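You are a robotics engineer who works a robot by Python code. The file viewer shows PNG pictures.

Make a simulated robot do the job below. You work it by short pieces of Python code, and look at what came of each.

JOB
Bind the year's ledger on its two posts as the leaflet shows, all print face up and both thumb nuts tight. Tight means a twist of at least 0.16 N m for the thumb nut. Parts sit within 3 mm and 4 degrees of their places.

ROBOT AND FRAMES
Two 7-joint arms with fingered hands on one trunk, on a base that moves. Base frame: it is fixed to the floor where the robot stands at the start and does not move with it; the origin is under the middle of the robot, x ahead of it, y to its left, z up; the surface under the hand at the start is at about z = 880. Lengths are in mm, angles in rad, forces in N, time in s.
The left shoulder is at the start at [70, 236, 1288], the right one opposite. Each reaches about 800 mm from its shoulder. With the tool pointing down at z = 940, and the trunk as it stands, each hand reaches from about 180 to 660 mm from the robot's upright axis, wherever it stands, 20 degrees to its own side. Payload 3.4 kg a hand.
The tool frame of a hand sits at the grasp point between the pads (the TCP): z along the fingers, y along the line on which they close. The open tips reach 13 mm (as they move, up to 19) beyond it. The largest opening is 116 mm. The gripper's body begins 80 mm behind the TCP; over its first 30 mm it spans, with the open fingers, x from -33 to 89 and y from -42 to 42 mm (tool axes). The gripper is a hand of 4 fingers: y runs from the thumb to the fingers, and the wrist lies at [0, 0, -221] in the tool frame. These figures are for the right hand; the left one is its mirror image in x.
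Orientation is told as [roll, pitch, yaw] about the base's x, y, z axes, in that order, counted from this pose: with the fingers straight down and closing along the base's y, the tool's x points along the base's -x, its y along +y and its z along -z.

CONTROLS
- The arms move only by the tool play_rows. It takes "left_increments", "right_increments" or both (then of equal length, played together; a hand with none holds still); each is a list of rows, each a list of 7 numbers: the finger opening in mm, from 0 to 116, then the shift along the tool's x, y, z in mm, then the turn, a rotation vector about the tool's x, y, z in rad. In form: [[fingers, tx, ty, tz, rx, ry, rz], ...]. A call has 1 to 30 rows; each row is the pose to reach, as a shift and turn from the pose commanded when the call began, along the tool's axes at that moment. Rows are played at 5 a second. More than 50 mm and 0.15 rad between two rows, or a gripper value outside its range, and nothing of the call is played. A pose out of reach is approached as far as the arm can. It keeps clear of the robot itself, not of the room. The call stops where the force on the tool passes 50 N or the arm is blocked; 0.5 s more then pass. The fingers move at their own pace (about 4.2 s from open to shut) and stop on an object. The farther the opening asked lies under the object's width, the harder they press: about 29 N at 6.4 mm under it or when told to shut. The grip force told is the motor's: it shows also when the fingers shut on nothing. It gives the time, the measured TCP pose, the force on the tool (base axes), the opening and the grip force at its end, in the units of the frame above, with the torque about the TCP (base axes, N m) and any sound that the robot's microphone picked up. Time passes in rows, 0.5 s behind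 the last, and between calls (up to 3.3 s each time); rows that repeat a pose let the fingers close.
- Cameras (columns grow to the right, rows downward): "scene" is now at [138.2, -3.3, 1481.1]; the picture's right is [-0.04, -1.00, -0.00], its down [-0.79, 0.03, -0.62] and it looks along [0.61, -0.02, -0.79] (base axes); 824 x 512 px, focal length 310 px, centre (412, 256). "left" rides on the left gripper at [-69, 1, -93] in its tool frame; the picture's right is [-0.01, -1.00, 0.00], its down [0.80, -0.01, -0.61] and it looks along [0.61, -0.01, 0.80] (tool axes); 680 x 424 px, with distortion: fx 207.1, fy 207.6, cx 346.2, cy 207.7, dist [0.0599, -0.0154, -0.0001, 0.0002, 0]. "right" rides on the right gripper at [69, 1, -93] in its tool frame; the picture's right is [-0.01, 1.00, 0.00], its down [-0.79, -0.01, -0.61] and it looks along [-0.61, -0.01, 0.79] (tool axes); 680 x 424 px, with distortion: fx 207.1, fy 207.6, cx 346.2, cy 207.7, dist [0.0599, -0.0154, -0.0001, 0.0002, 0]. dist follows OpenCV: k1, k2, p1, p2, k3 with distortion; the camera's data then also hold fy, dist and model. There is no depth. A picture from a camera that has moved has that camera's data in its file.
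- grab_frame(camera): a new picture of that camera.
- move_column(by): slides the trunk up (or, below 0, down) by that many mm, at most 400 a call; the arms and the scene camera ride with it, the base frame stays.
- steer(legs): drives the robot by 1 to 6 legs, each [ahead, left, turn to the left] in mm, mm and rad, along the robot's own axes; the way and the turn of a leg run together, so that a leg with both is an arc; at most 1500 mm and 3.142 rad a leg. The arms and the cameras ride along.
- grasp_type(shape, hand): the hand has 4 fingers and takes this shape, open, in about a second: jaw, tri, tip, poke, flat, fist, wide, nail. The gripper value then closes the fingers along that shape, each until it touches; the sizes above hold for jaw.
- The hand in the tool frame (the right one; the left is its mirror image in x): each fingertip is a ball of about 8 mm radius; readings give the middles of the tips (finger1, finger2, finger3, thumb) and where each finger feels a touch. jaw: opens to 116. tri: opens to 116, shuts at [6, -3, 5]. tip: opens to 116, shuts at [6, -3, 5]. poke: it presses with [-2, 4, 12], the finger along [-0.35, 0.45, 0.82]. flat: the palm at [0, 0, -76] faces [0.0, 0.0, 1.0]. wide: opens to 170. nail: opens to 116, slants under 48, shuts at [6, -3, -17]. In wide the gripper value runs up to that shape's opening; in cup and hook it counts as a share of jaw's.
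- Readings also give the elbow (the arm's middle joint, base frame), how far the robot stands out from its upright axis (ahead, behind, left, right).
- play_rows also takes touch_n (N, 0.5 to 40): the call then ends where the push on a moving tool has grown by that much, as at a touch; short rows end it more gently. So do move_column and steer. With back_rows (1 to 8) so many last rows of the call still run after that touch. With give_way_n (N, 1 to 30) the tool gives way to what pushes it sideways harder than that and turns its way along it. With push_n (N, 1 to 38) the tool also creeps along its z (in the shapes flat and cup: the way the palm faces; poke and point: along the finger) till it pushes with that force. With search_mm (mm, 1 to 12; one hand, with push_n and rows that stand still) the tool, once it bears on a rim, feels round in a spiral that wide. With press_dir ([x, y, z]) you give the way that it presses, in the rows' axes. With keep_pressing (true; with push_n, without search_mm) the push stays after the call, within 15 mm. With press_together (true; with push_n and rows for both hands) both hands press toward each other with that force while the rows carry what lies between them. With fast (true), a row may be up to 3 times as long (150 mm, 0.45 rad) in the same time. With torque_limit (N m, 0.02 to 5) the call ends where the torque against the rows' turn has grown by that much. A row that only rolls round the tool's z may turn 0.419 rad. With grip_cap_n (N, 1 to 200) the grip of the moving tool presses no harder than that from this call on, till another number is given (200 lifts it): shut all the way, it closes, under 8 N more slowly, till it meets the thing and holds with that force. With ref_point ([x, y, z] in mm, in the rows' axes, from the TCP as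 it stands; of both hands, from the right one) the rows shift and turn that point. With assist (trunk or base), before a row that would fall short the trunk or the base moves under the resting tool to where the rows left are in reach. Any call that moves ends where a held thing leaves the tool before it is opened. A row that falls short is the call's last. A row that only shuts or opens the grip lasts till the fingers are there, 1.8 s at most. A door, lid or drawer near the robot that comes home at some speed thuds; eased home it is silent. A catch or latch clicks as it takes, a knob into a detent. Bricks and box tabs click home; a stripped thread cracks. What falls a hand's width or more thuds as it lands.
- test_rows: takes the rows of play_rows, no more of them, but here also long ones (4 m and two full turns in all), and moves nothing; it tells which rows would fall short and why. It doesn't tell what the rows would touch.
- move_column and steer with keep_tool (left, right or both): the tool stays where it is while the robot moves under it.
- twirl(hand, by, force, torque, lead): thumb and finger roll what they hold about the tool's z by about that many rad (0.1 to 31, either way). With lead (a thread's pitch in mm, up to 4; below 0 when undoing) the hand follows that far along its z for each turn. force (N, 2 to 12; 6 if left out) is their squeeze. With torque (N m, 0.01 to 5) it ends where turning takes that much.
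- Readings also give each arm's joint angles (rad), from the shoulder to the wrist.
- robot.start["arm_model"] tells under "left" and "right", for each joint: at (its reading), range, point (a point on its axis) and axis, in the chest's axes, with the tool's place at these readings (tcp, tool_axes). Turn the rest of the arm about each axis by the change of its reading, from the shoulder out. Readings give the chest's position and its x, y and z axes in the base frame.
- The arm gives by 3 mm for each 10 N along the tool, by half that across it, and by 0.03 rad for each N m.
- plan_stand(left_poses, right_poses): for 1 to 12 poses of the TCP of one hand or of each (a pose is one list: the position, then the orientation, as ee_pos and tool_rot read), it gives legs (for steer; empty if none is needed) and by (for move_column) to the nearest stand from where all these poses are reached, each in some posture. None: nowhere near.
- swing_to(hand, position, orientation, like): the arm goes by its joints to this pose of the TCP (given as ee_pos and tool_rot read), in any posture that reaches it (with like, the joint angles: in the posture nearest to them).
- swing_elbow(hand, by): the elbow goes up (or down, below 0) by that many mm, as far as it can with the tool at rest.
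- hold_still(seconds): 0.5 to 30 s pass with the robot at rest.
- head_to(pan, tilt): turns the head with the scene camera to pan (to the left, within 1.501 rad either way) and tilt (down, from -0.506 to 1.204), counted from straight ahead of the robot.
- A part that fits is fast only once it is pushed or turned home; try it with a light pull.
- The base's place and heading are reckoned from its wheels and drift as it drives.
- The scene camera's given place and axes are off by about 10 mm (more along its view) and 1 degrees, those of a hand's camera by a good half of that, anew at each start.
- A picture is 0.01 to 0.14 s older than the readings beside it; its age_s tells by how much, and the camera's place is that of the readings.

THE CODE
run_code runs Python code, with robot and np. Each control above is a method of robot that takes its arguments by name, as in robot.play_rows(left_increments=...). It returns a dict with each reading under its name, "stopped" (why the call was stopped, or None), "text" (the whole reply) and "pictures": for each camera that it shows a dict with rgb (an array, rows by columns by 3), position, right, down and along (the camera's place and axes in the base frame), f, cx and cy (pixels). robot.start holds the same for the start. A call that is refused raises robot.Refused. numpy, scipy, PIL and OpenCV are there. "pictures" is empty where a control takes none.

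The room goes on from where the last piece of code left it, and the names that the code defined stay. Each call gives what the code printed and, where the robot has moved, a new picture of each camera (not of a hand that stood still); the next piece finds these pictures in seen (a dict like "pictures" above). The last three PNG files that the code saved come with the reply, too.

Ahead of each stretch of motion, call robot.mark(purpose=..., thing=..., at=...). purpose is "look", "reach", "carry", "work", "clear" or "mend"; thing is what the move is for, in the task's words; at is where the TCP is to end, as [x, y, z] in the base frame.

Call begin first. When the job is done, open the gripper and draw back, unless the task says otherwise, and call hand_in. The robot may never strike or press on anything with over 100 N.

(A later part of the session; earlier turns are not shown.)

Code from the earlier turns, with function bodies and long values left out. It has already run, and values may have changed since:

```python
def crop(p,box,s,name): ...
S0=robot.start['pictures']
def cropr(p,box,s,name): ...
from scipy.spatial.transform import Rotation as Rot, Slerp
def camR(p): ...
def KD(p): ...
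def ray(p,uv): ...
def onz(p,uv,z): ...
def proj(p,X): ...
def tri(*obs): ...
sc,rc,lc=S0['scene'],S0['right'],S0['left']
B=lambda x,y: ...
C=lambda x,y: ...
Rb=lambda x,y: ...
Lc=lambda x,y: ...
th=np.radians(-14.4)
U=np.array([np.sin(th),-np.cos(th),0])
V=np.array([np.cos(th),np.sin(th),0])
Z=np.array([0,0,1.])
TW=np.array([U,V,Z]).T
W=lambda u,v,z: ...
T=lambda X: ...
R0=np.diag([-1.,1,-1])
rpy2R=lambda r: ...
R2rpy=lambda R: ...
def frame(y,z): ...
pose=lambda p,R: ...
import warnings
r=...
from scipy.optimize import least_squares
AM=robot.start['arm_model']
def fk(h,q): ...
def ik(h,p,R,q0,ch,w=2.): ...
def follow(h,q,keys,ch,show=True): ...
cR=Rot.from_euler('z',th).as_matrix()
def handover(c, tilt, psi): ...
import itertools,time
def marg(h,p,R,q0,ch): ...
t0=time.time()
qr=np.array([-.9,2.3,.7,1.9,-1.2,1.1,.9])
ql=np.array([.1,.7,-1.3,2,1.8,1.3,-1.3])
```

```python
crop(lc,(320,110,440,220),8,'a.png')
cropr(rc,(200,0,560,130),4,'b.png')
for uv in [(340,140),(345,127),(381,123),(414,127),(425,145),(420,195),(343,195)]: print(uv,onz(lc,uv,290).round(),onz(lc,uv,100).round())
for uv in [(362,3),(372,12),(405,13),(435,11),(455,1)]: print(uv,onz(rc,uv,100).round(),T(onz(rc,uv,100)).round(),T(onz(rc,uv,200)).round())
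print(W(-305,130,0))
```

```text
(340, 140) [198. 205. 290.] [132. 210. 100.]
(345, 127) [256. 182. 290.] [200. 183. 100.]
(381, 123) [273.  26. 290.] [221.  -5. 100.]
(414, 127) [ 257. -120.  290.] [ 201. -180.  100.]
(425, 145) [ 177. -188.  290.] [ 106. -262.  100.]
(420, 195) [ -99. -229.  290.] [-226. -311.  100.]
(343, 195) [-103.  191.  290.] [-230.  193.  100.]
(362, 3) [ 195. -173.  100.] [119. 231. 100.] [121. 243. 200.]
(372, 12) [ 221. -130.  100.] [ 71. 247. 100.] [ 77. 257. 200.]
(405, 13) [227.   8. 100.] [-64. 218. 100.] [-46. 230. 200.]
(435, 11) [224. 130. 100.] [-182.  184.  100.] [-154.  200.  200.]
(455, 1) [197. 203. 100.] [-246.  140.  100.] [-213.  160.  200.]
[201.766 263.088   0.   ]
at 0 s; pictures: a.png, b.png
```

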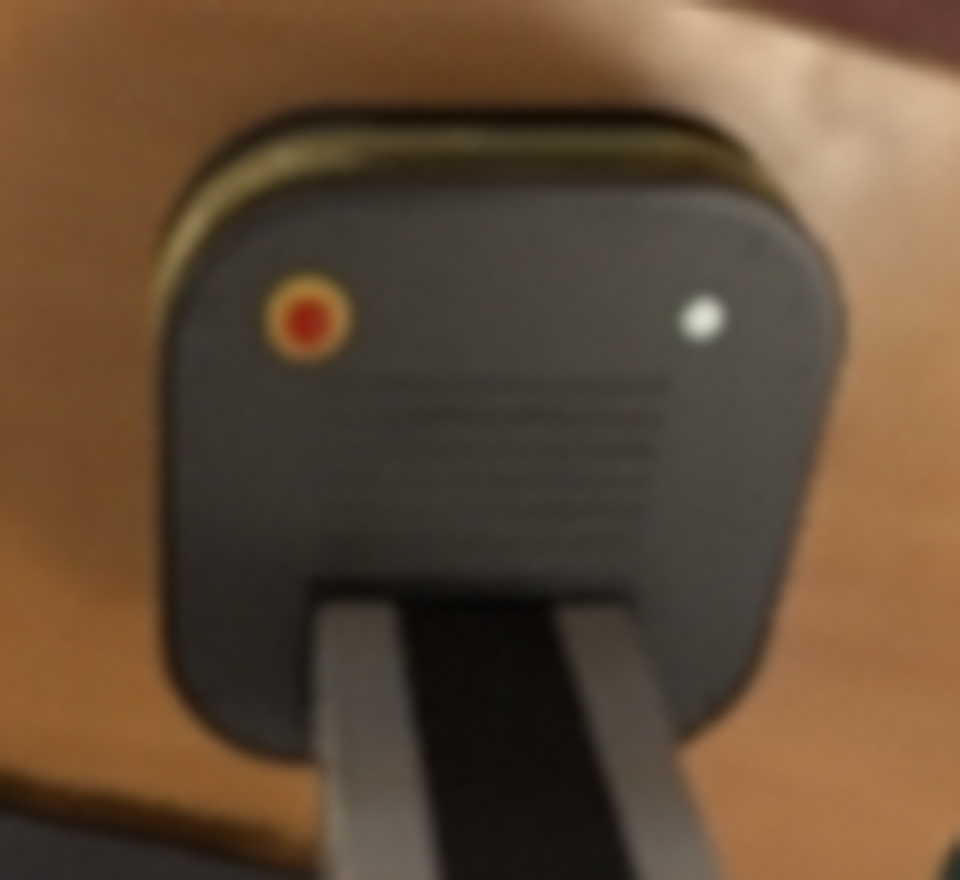

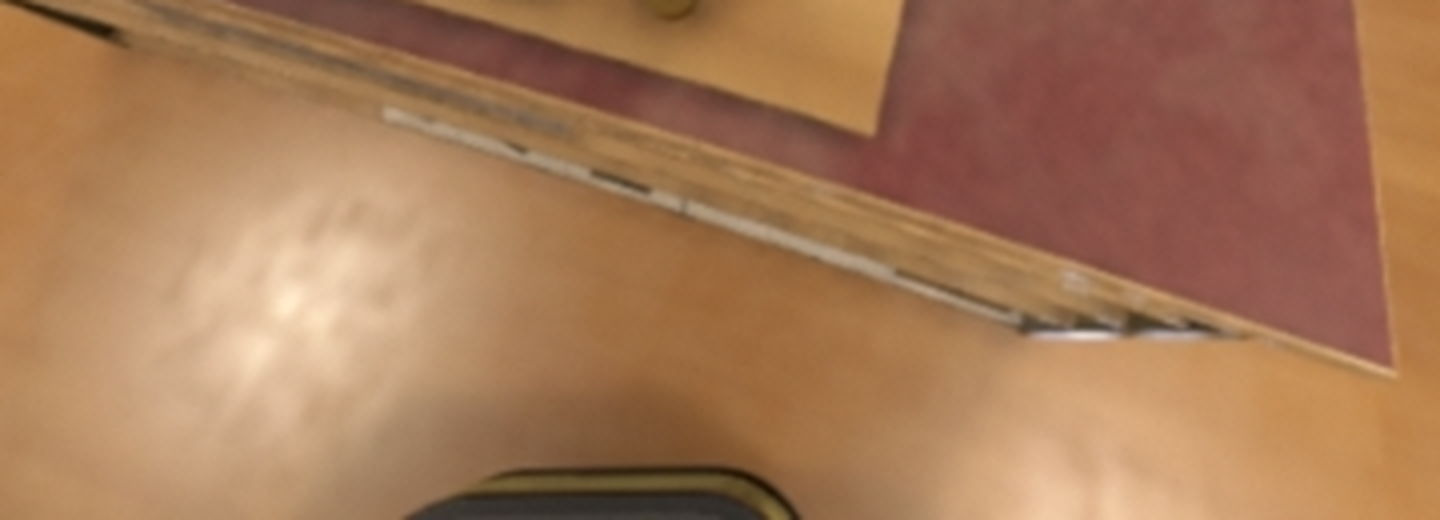

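```python
from scipy.ndimage import gaussian_filter1d
ST={k:v for k,v in robot.start.items() if k not in('pictures','arm_model')}
LOG=[dict(name='start',st=dict(ST),pics=S0)]
def upd(r,name=None):
    ST.update({k:v for k,v in r.items() if k!='pictures'})
    return r
def snap(name,cams=('scene','left','right')):
    pics={}
    for c in cams:
        r=robot.grab_frame(camera=c);pics[c]=r['pictures'][c]
    LOG.append(dict(name=name,st=dict(ST),pics=pics));print('snap',len(LOG)-1,name);return pics
def cur(h,st=None):
    st=st or ST;return np.array(st[h+'_ee_pos'],float),rpy2R(st[h+'_tool_rot'])
GR={'left':116.,'right':116.}
def dense(h,wps,vm,wm,blend):
    p0,Ra=cur(h);g0=GR[h];P=[p0];Q=[Rot.from_matrix(Ra).as_quat()];G=[g0]
    for w in wps:
        p,R,g=w[:3];k=w[3] if len(w)>3 else 1.
        p=np.array(p,float);R=Ra if R is None else R;g=g0 if g is None else g
        L=max(np.linalg.norm(p-p0)/vm,Rot.from_matrix(Ra.T@R).magnitude()/wm,0.05)/k
        s=np.linspace(0,1,int(L*20)+2)[1:];q=Slerp([0,1],Rot.from_matrix([Ra,R]))(s).as_quat()
        for si,qi in zip(s,q):
            P.append(p0+(p-p0)*si);Q.append(qi if qi@Q[-1]>0 else -qi);G.append(g)
        p0,Ra,g0=p,R,g
    A=np.c_[np.array(P),np.array(Q)];n=len(A)
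    if blend>0 and len(wps)>1:
        m=min(n-1,int(blend*20*4));E=np.r_[2*A[0]-A[m:0:-1],A,2*A[-1]-A[-2:-m-2:-1]]
        A2=gaussian_filter1d(E,blend*20,axis=0,mode='nearest')[m:m+n];A2[0]=A[0];A2[-1]=A[-1];A=A2
    return A,np.array(G)
def mkrows(h,A,G,N):
    p0,Ra=cur(h);t=(np.arange(N)+.5);v=np.minimum(1,np.minimum(t,N-t)/2.5);s=np.cumsum(v)/v.sum()*(len(A)-1);rows=[]
    for si in s:
        i=min(int(si),len(A)-2);a=A[i]+(A[i+1]-A[i])*(si-i)
        rows.append([float(x) for x in [G[i+1],*(Ra.T@(a[:3]-p0)),*Rot.from_matrix(Ra.T@Rot.from_quat(a[3:]).as_matrix()).as_rotvec()]])
    return rows
def rep(hs=('left','right')):
    for h in hs:
        p,R=cur(h);print(h,'uvz',T(p).round(1),'y',T(R[:,1]),'z',T(R[:,2]),'F',T(ST[h+'_ft_force']).round(1),'M',T(ST[h+'_wrist_torque']).round(2),'w',ST[h+'_width'],'gf',ST[h+'_grip_force'],'q',np.round(ST[h+'_joint angles'],2))
    print('stopped',ST.get('stopped'),'t',ST['time'])
def go(left=None,right=None,vm=38,wm=.125,blend=.7,test=False,hold=0,nmin=2,**kw):
    D={h:dense(h,w,vm,wm,blend) for h,w in(('left',left),('right',right)) if w}
    N=max(nmin,int(np.ceil(max(len(A) for A,G in D.values())/20+2.5)))
    args={h+'_increments':mkrows(h,A,G,N) for h,(A,G) in D.items()}
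    for k in args: args[k]+= [args[k][-1]]*hold
    if test:
        print(N,'rows;',robot.test_rows(**args)['text']);return
    r=upd(robot.play_rows(**args,**kw))
    for h in D: GR[h]=args[h+'_increments'][-1][0]
    rep(D.keys());return r
X_,Y_=np.eye(3)[:2]
tilt=np.radians(35);H_eu=-Y_;H_er=-np.cos(tilt)*X_-np.sin(tilt)*Z;H_en=np.cross(H_er,H_eu)
RL_ho=frame(H_en,H_eu);RR_ho=frame(H_en,-H_eu);print(H_en)
ch=(np.array([206,262,1288.]),np.eye(3));c=np.array([566,243,1150.])
follow('right',np.array(ST['right_joint angles']),[('purple',W(0,580,1000),frame(-V,-Z)),('up',W(0,580,1170),frame(-V,-Z)),('ho',c+50*H_eu,RR_ho),('orange up',W(0,735,1150),frame(-V,-Z)),('orange',W(0,735,1000),frame(-V,-Z))],ch)
follow('left',np.array(ST['left_joint angles']),[('ho',c-50*H_eu,RL_ho),('above',W(-340,540,980),frame(Z,V)),('place',W(-340,540,925),frame(Z,V)),('back',W(-340,490,925),frame(Z,V))],ch)
go(left=[([364,90,1150],RL_ho,36)],test=True)
robot.mark(purpose='reach',thing='ledger section (waiting pose for the handover)',at=[364,90,1150])
r=go(left=[([364,90,1150],RL_ho,36)]);print(r['text'])
P=snap('left ready')
crop(P['scene'],(70,70,300,260),6,'a.png')
crop(P['scene'],(260,190,410,300),8,'c.png')
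```

```text
[-0.574  0.     0.819]
right purple [-0.03  1.82 -0.33  2.08 -1.51  1.14  0.71] err 0.0 0.0 elbow [ 158.  352. 1347.]
right up [ 0.27  2.06 -0.2   2.04 -1.1   1.45  0.58] err 0.0 0.0 elbow [ 144.  313. 1415.]
right ho [-1.09  2.02  0.53  2.14  0.54  0.84  0.07] err 0.0 0.0 elbow [ 107.  442. 1328.]
right orange up [-0.63  2.38  0.23  1.31 -0.78  1.29  0.23] err 0.0 0.0 elbow [  49.  441. 1436.]
right orange [-0.99  2.29  0.35  1.32 -0.92  1.01  0.3 ] err 0.0 0.0 elbow [  56.  474. 1369.]
left ho [ 0.91  1.2  -1.33  2.16 -0.15  0.63  0.64] err 0.0 0.0 elbow [-813.  179. 1217.]
left above [-0.68 -0.38 -0.53  1.75 -0.03  0.3  -0.57] err 0.0 0.0 elbow [-405.   38. 1079.]
left place [-0.47 -0.2  -0.61  1.53  0.51  0.49 -0.88] err 0.0 0.0 elbow [-458.   63. 1041.]
left back [-0.53 -0.04 -0.74  1.63  0.69  0.61 -1.01] err 0.0 0.0 elbow [-491.   32. 1043.]
25 rows; every row is in reach
left fingertips at the last pose, as now bent (base frame): [[308.0, 86.0, 1193.0], [340.0, 86.0, 1215.0], [415.0, 85.0, 1107.0], [384.0, 86.0, 1085.0]]
left uvz [-177.4  329.2 1150.7] y [ 0.144 -0.557  0.818] z [ 0.97   0.245 -0.004] F [ 0.2 -0.1  0. ] M [0.02 0.01 0.04] w 34.2 gf 0.0 q [ 0.91  1.37 -1.33  2.13 -0.07  0.82  0.58]
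stopped None t 6.0
time: 6.0
left_ee_pos: [363.0, 90.0, 1150.7]
left_tool_rot: [1.566, 0.613, 3.135]
left_ft_force: [-0.2, -0.2, 0.0]
left_wrist_torque: [0.01, -0.02, 0.04]
left_width: 34.2
left_grip_force: 0.0
left_shape: jaw
left_fingertips: [[-18.7, 26.0, 4.5], [18.9, 25.7, 5.2], [18.7, -26.1, 5.5], [-18.4, -26.2, 5.4]]
left_joint angles: [0.906, 1.368, -1.33, 2.129, -0.073, 0.817, 0.578]
left_elbow: [138.6, 496.2, 1245.2]
right_ee_pos: [392.1, -238.4, 1213.0]
right_tool_rot: [0.0, 0.0, -0.001]
right_ft_force: [-0.4, 0.3, -0.2]
right_wrist_torque: [-0.01, -0.01, 0.01]
right_width: 116.3
right_grip_force: 0.1
right_shape: jaw
right_fingertips: [[19.0, 66.1, 5.4], [-18.9, 65.3, 4.3], [-18.6, -66.1, 5.2], [19.4, -66.5, 4.6]]
right_joint angles: [-0.298, 2.314, 0.576, 2.046, -0.867, 1.393, 2.314]
right_elbow: [151.4, -425.9, 1469.1]
left joints allow a turn about the tool's z of: [4.363, -2.443]
trunk travel left (down, up): [-795.0, 145.0]
robot x, y, heading: [2.0, -1.1, 0.003]
stands out: [441.0, 263.0, 566.0, 504.0]
chest position: [3.4, 0.0, 1289.2]
chest axes: [[1.0, 0.0, -0.0019], [0.0, 1.0, -0.0002], [0.0019, 0.0002, 1.0]]
head pan, tilt: [-0.037, 0.906]
snap 1 left ready
at 6 s; pictures: scene, left, a.png, c.png
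```

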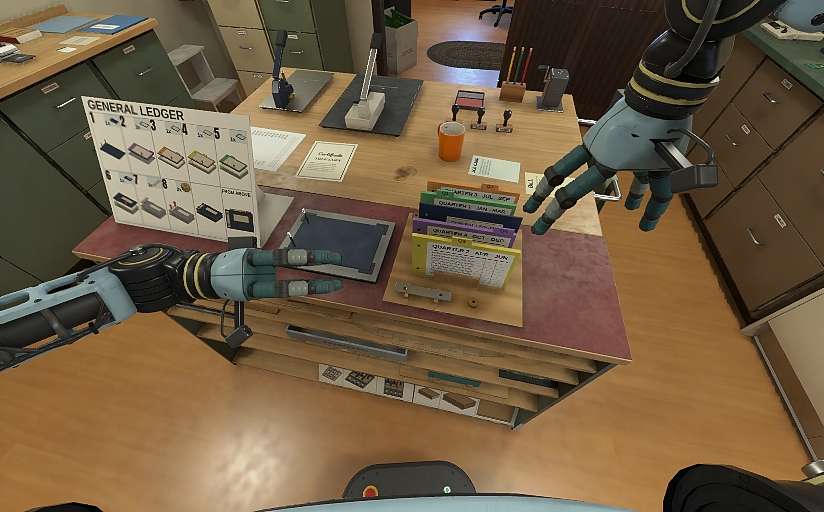

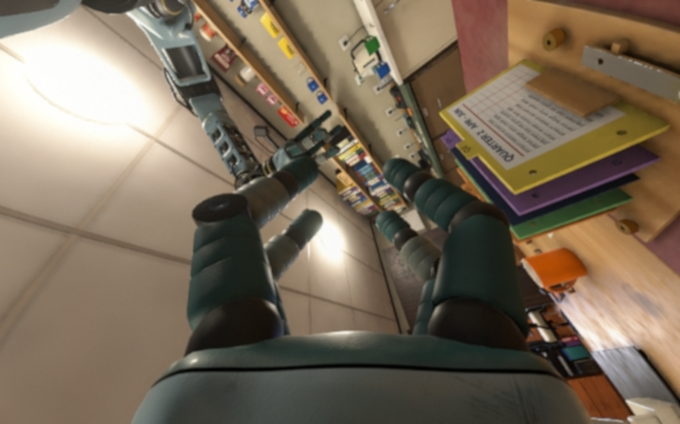

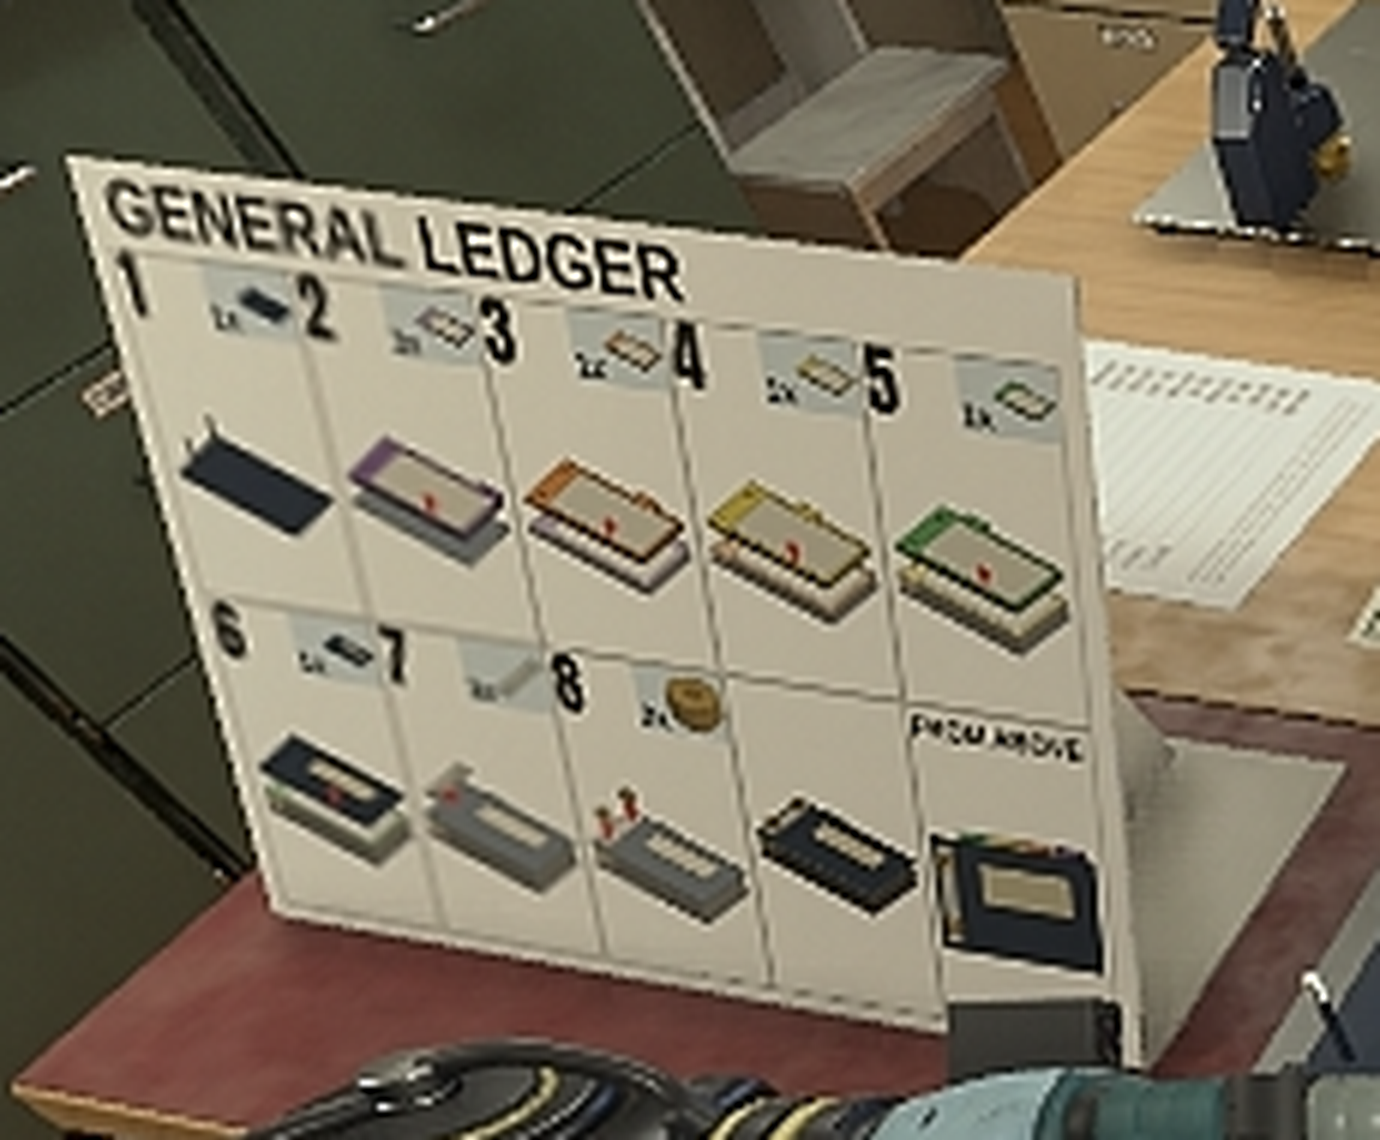

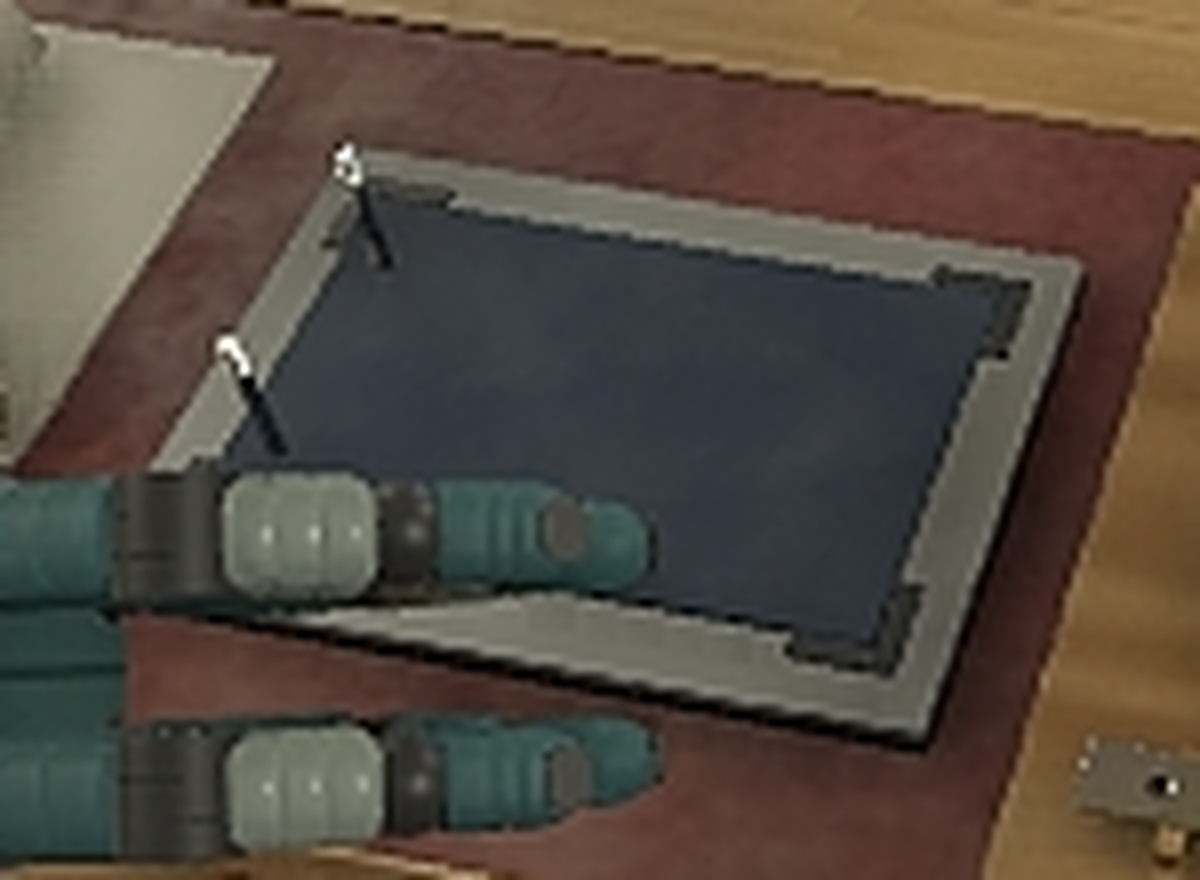

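```python
def onplane(p,uv,n,d0):
    o,d=ray(p,uv);return o+d*(d0-o@n)/(d@n)
p,R=cur('left');L1=LOG[1]['pics']['left']
for n,uv,x in [('knuckle disc',(220,207),-31),('disc outer',(192,213),-31),('tip',(305,170),-19),('tip2',(396,171),-19),('dip',(283,185),-19),('dip2',(417,186),-19),('outer2',(508,218),-19),('outer2',(508,218),-30),('base',(235,340),-19)]:
    print(n,(R.T@(onplane(L1,uv,R[:,0],p@R[:,0]+x)-p)).round(1))
s1=LOG[1]['pics']['scene']
for b,t in [(C(282,452),C(224,340)),(C(386,268),C(345,148))]:
    a=onz(s1,b,892);print(T(a),T(onplane(s1,t,V,a@V)))
print('leaflet top',T(onplane(s1,(70+1077/6,70+275/6),U,-513)))
robot.mark(purpose='reach',thing='section Q4 in the rack',at=[592,26,1213])
r=upd(robot.steer(legs=[[200,264,0]]));print(r['text'])
P=snap('at stand')
```

```text
knuckle disc [-31.   37.3 -44.3]
disc outer [-31.   43.5 -47.2]
tip [-19.   21.2   3.4]
tip2 [-19.  -25.8   2.9]
dip [-19.   28.9 -11.6]
dip2 [-19.  -32.6 -11.8]
outer2 [-19.  -59.3 -34.2]
outer2 [-30.  -46.2 -47.4]
base [-19.   23.6 -74.9]
[-419.091  551.49   892.   ] [-421.174  551.49   942.88 ]
[-420.351  631.912  892.   ] [-418.807  631.912  945.979]
leaflet top [-513.     693.456 1141.927]
time: 8.7
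left_ee_pos: [563.9, 356.8, 1149.2]
left_tool_rot: [1.572, 0.611, 3.14]
left_ft_force: [-0.1, -0.2, -0.5]
left_wrist_torque: [-0.02, 0.01, -0.04]
left_width: 34.2
left_grip_force: 0.1
left_shape: jaw
left_fingertips: [[-18.7, 26.0, 4.5], [18.9, 25.7, 5.2], [18.7, -26.1, 5.5], [-18.4, -26.2, 5.4]]
left_joint angles: [0.902, 1.368, -1.33, 2.131, -0.07, 0.82, 0.574]
left_elbow: [336.5, 763.0, 1245.0]
right_ee_pos: [592.9, 28.9, 1213.8]
right_tool_rot: [0.0, 0.002, 0.001]
right_ft_force: [0.1, 0.4, -0.3]
right_wrist_torque: [0.0, 0.01, -0.01]
right_width: 116.3
right_grip_force: 0.0
right_shape: jaw
right_fingertips: [[19.0, 66.1, 5.4], [-18.9, 65.3, 4.3], [-18.6, -66.1, 5.2], [19.4, -66.5, 4.6]]
right_joint angles: [-0.3, 2.314, 0.576, 2.046, -0.867, 1.393, 2.314]
right_elbow: [350.6, -158.4, 1472.4]
trunk travel left (down, up): [-796.0, 144.0]
robot x, y, heading: [203.5, 262.7, 0.002]
stands out: [442.0, 263.0, 567.0, 502.0]
chest position: [203.1, 266.6, 1288.8]
chest axes: [[1.0, 0.0023, -0.0026], [-0.0023, 1.0, -0.0011], [0.0026, 0.0011, 1.0]]
head pan, tilt: [-0.037, 0.906]
snap 2 at stand
at 9 s; pictures: scene, right, left
```

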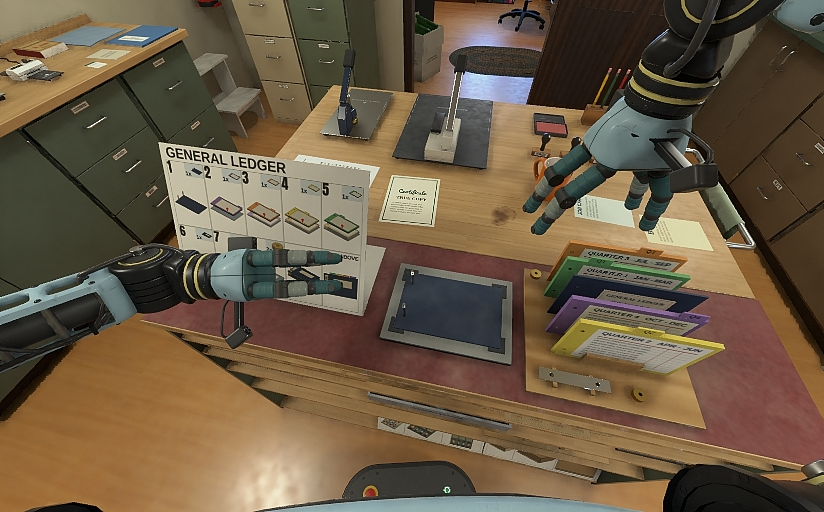

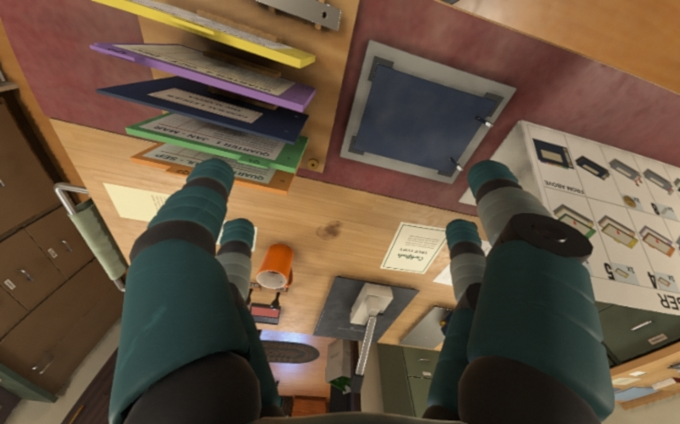

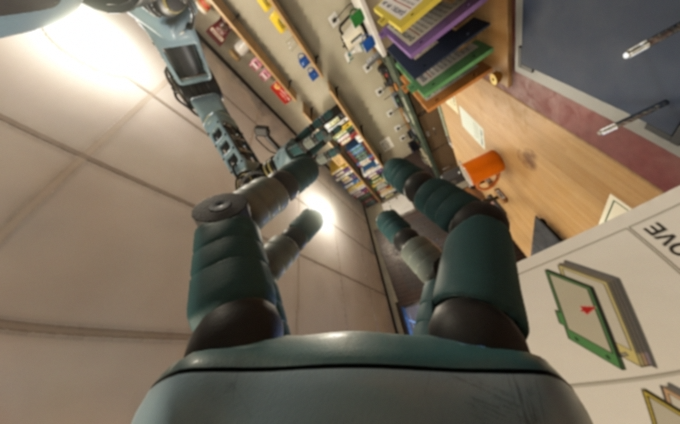

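```python
P=LOG[2]['pics']
print(T(tri((P['scene'],(572,295)),(P['right'],(315,89)))[0]),T(tri((P['scene'],(712,316)),(P['right'],(91,46)))[0]))
tp=W(-12,578,1095)
robot.mark(purpose='reach',thing='section Q4',at=list(tp))
r=go(right=[(tp,frame(-V,-Z),32)])
P3=snap('over purple')
crop(P['left'],(560,0,680,150),8,'a.png')
crop(P['scene'],(370,250,530,375),8,'b.png')
cropr(P['right'],(330,30,530,195),6,'c.png')
```

```text
[-146.324  545.671 1076.275] [  35.353  553.518 1086.1  ]
right uvz [ -10.2  577.  1094.7] y [-0.003 -1.    -0.002] z [-0.002  0.002 -1.   ] F [-0.1  0.6 -0.6] M [-0.02  0.    0.  ] w 32.1 gf 0.1 q [-0.21  1.33  0.42  2.13 -1.67  1.86  0.72]
stopped None t 12.7
snap 3 over purple
at 13 s; pictures: scene, right, a.png, b.png, c.png
```

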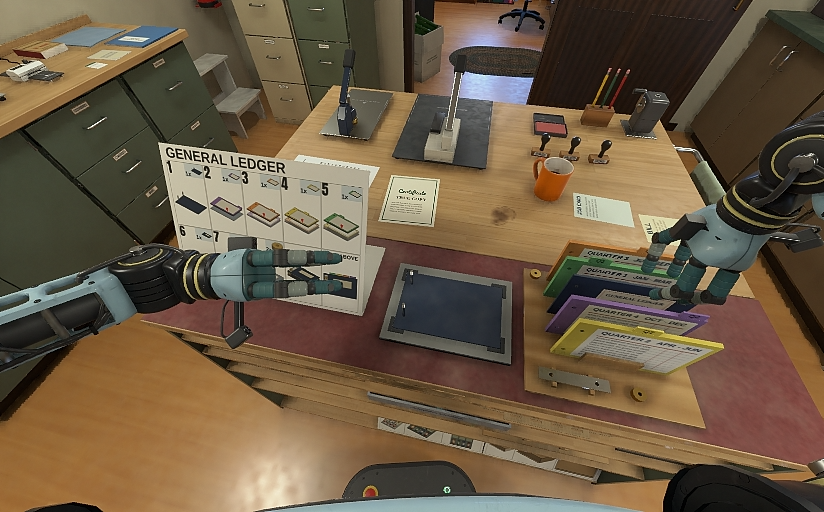

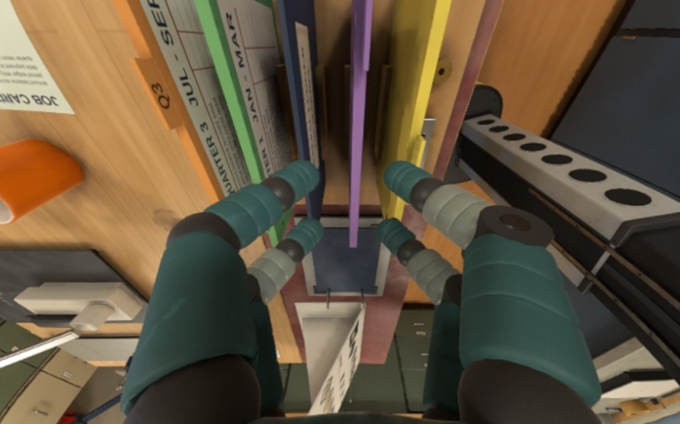

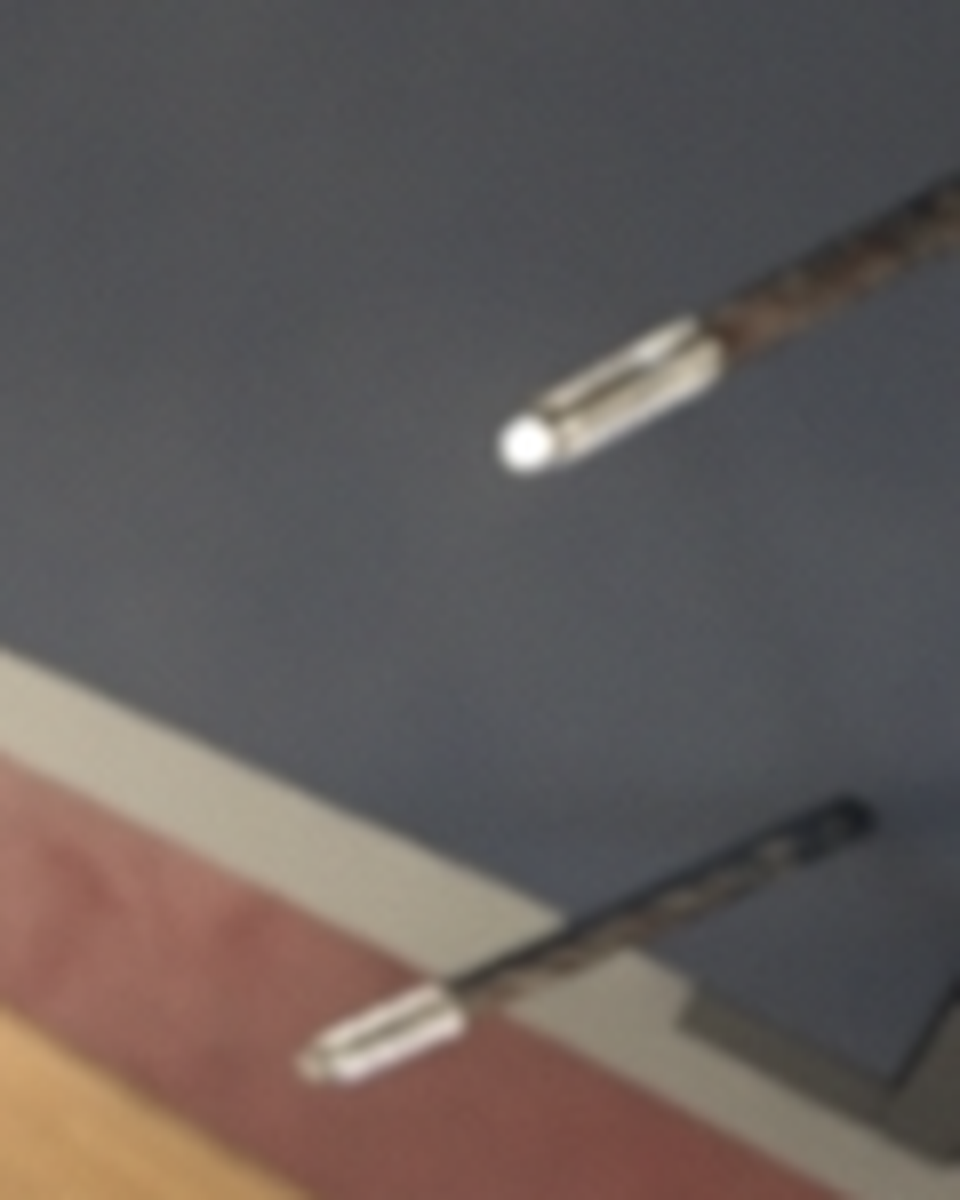

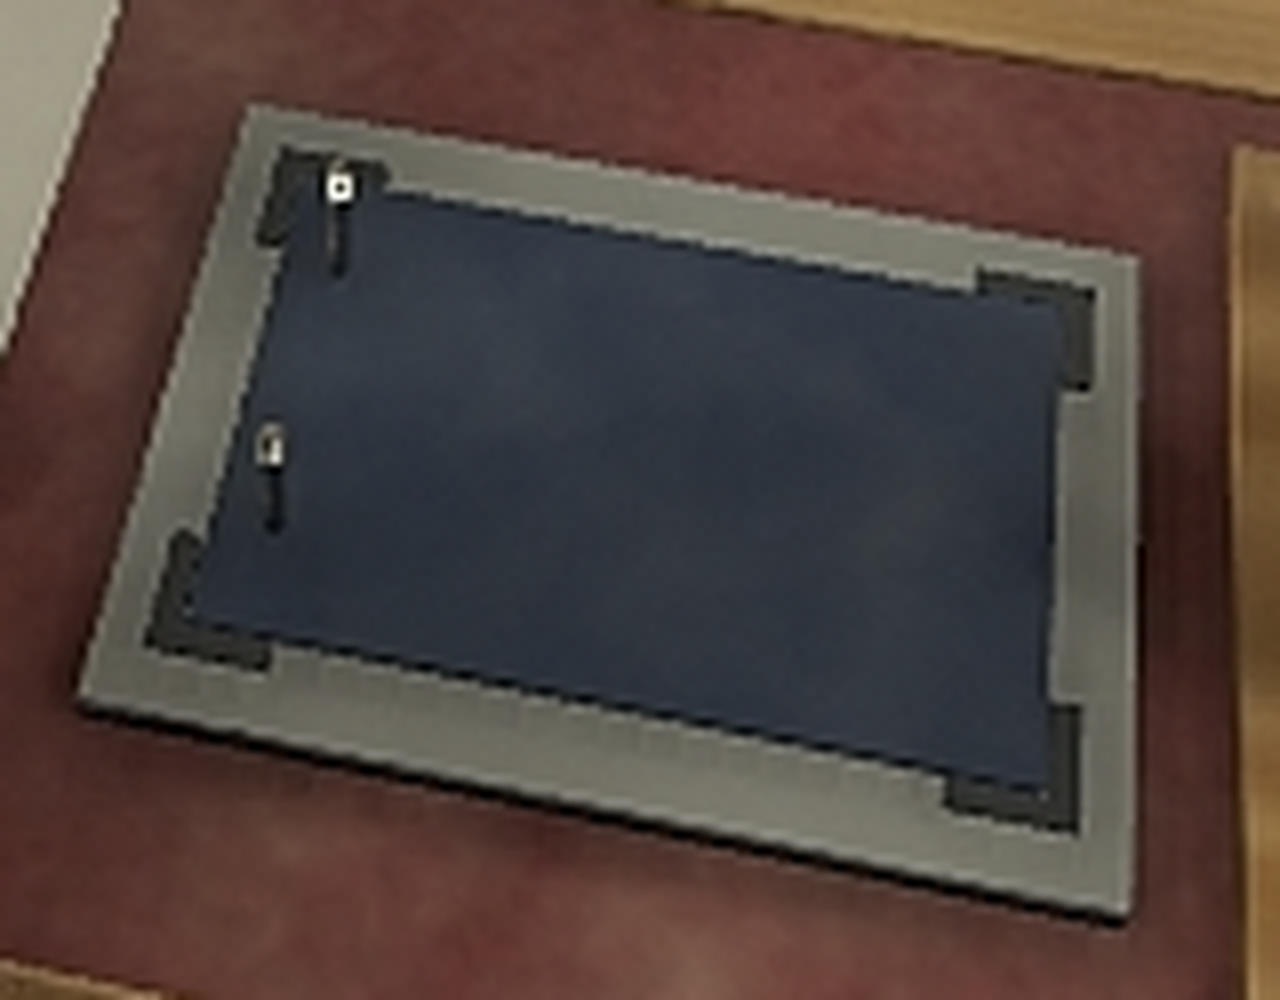

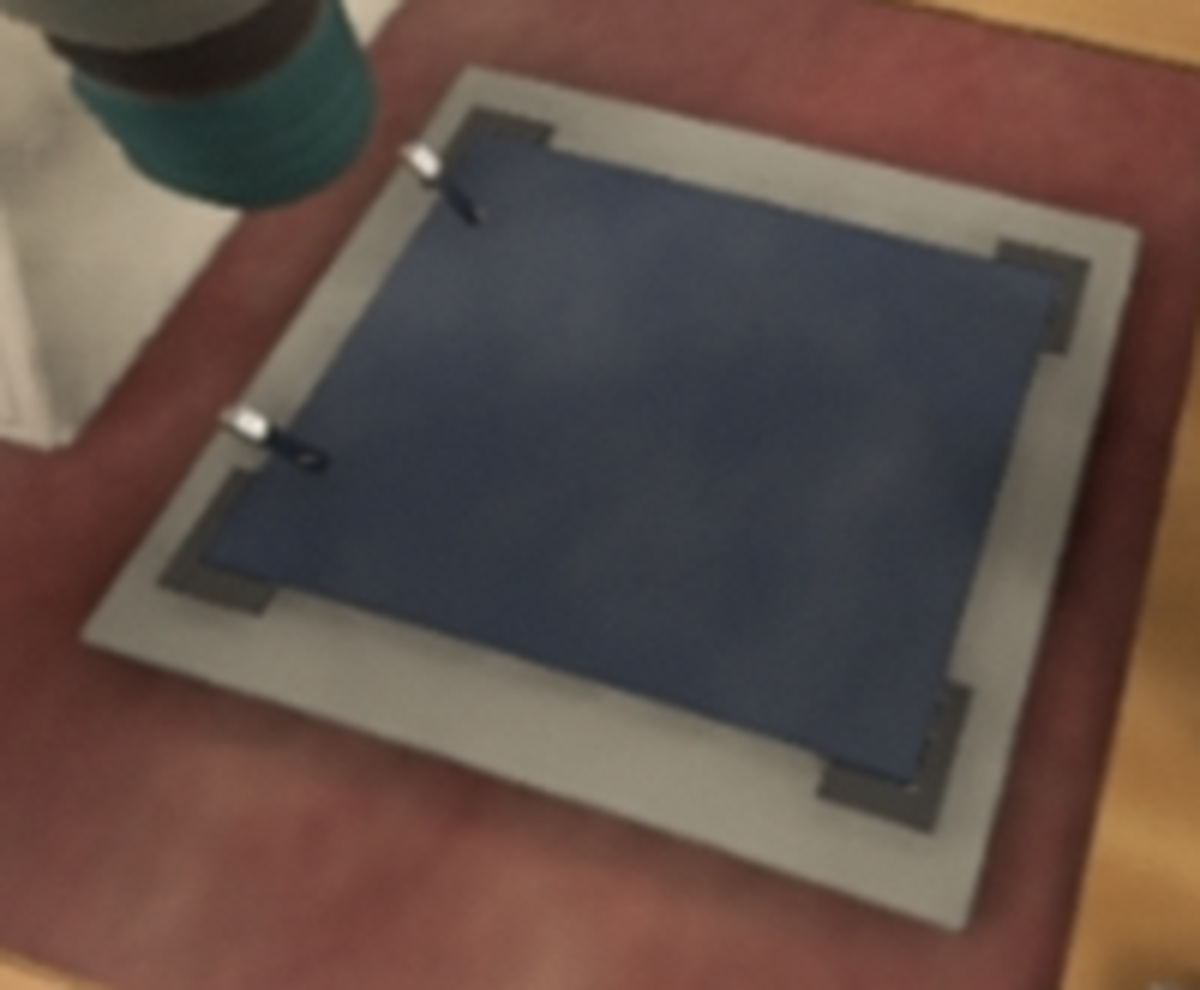

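```python
print(T(ST['right_elbow']))
crop(LOG[2]['pics']['scene'],(510,230,740,440),6,'a.png')
crop(LOG[2]['pics']['right'],(70,0,370,210),5,'b.png')
crop(LOG[3]['pics']['right'],(240,0,480,320),4,'c.png')
```

```text
[ 161.103  338.809 1232.3  ]
at 13 s; pictures: a.png, b.png, c.png
```

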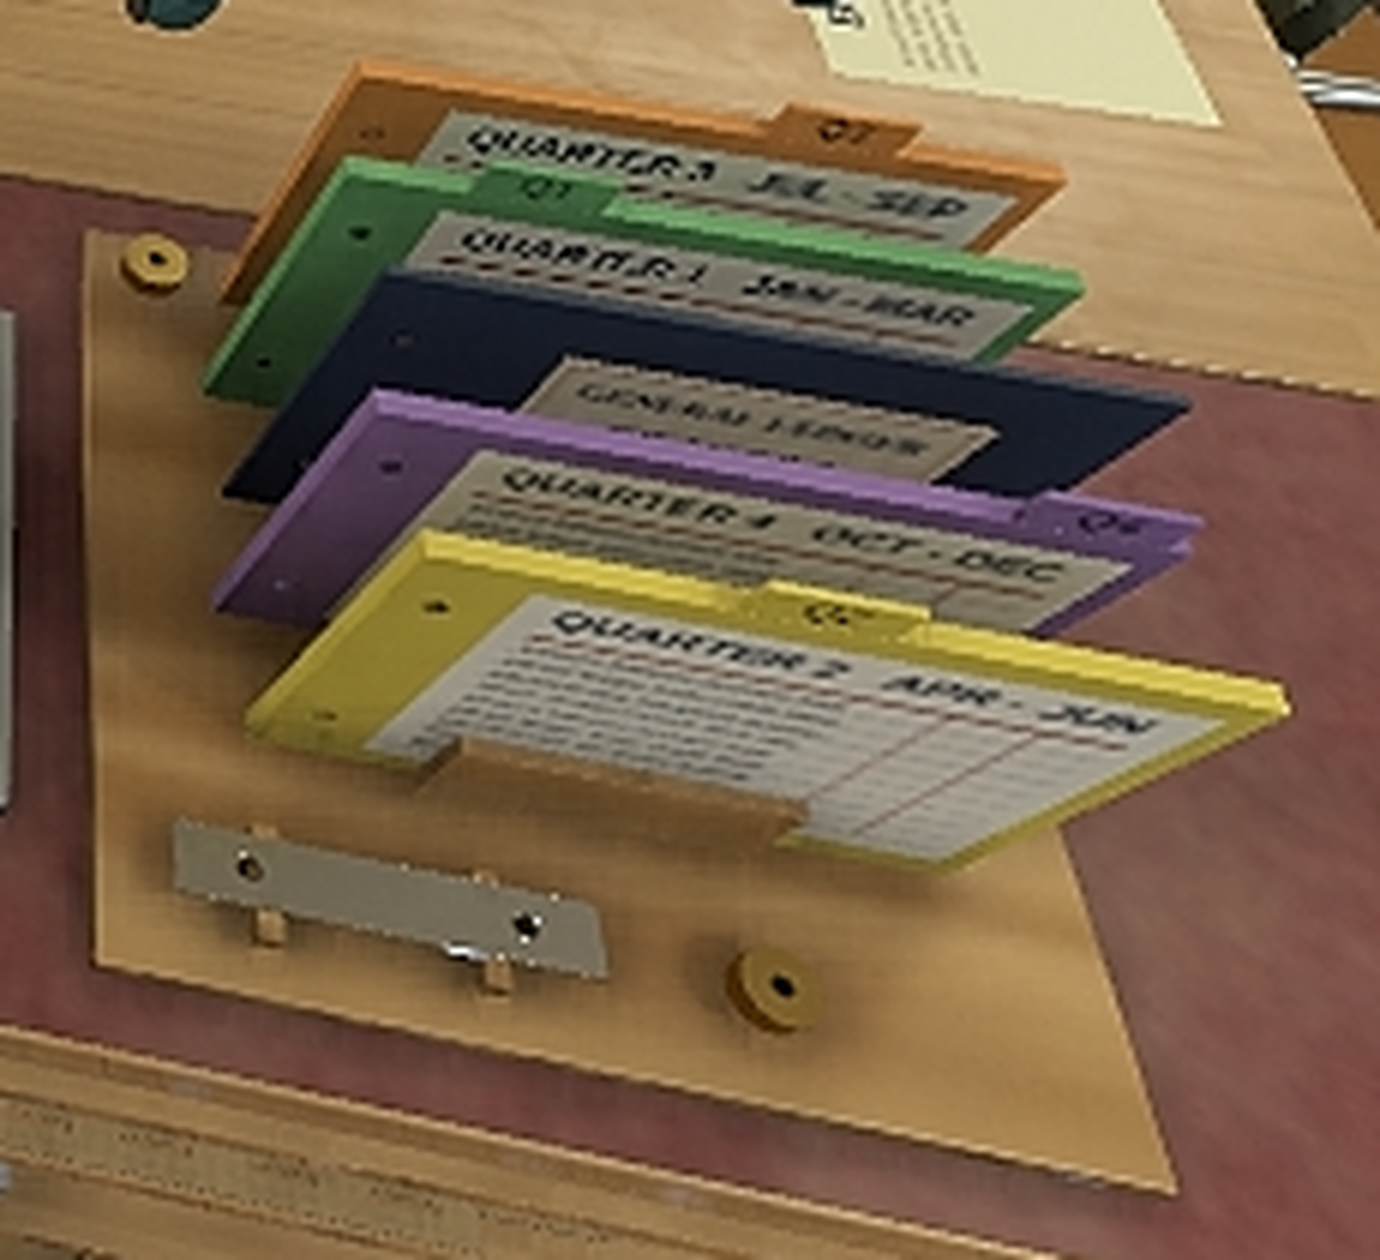

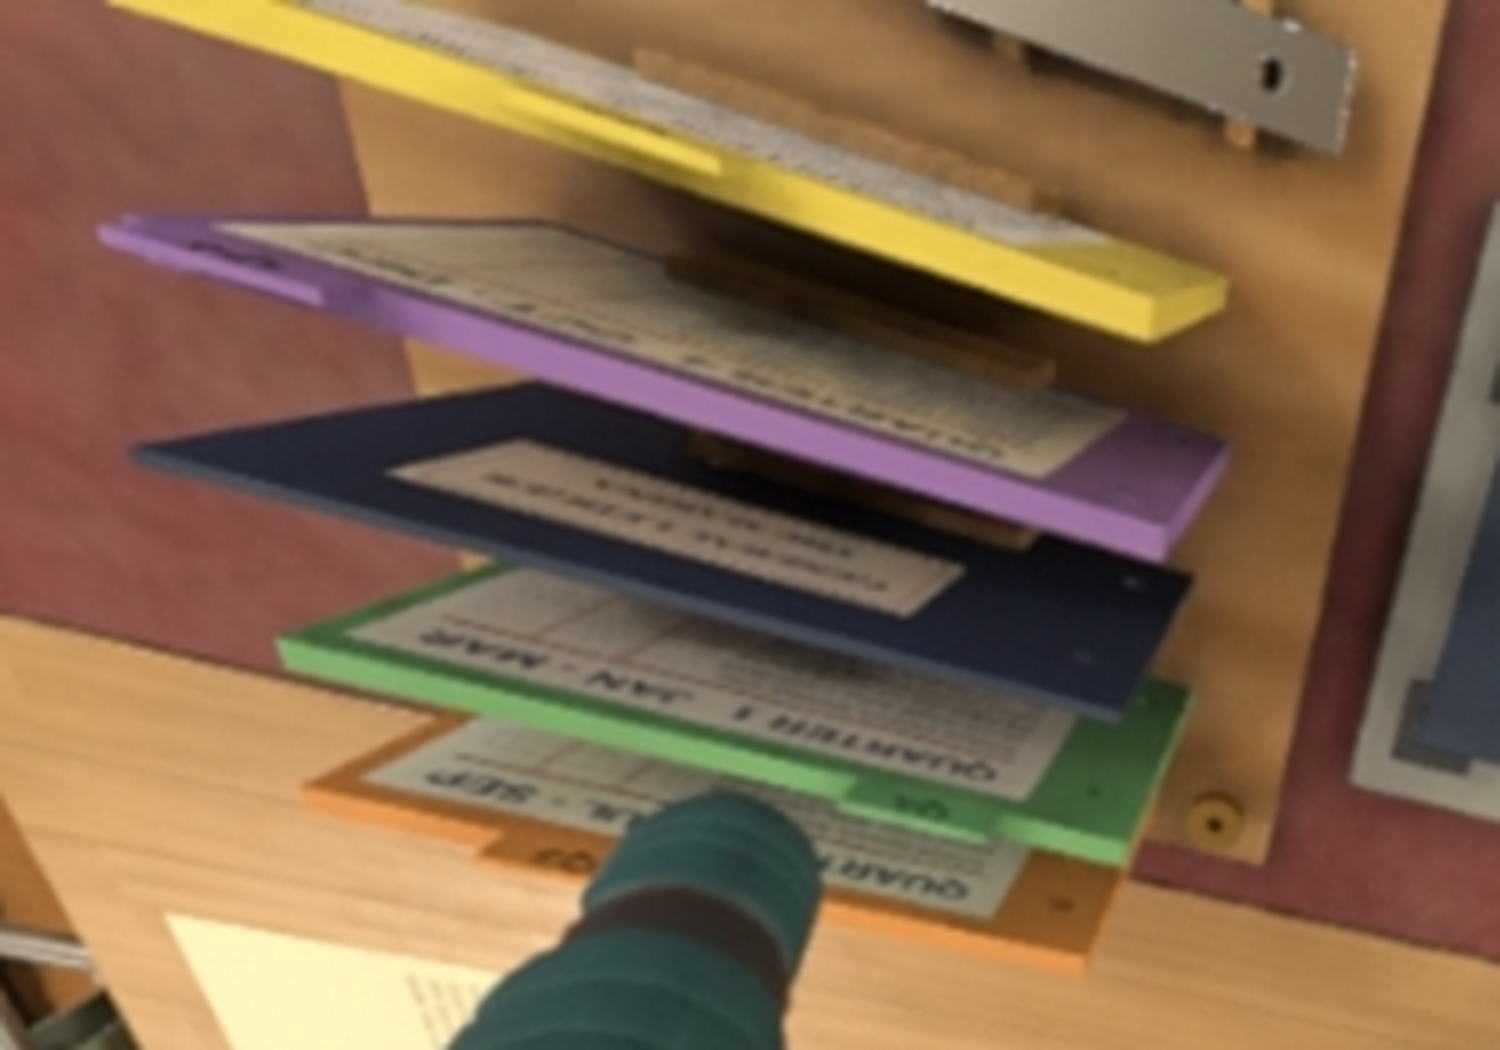

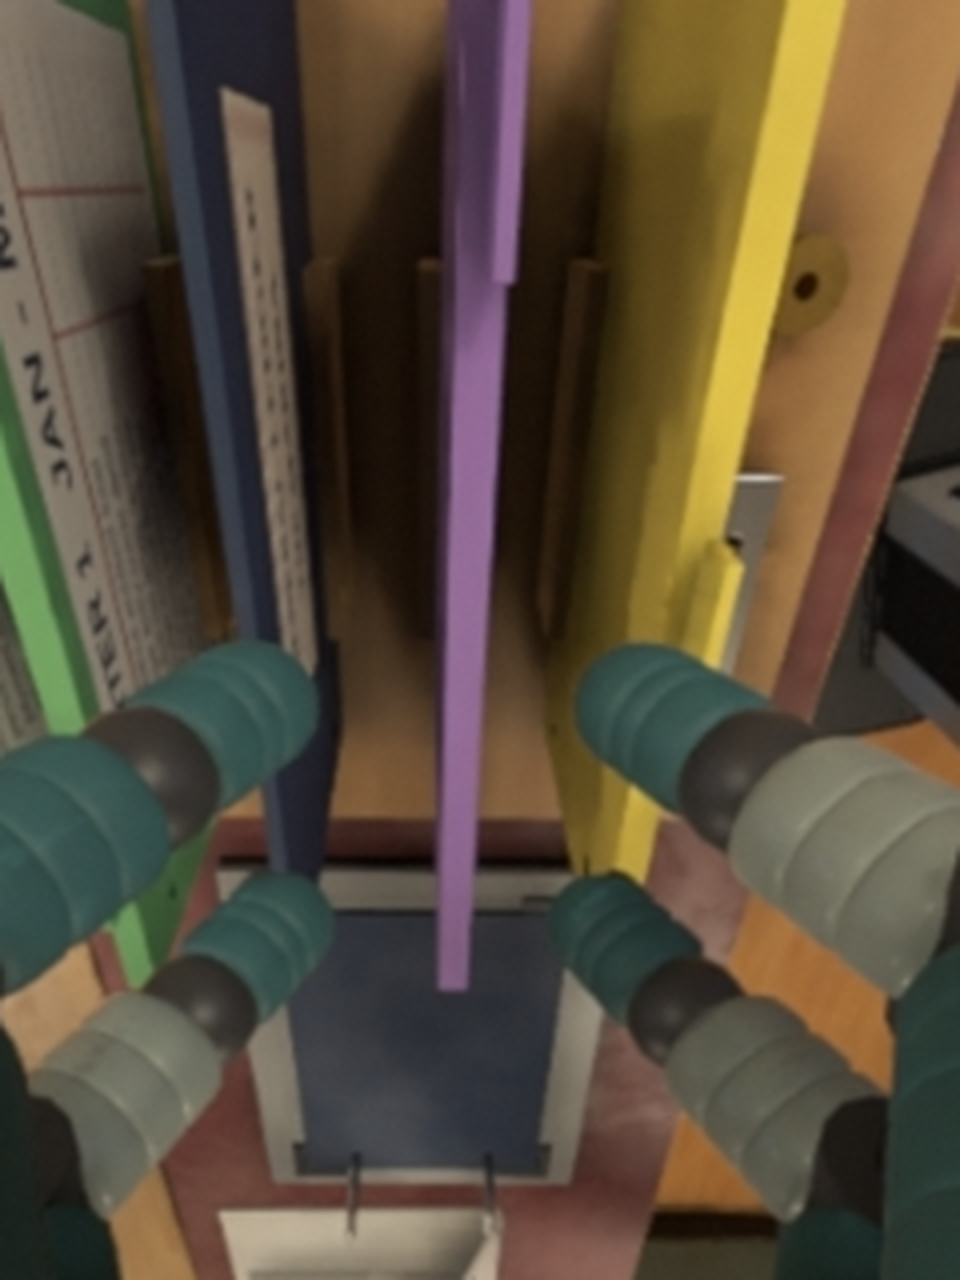

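```python
crop(LOG[1]['pics']['left'],(420,0,680,260),5,'d.png')
crop(LOG[2]['pics']['left'],(360,0,680,230),4,'e.png')
crop(LOG[3]['pics']['scene'],(620,190,780,320),8,'f.png')
```

```text
at 13 s; pictures: d.png, e.png, f.png
```

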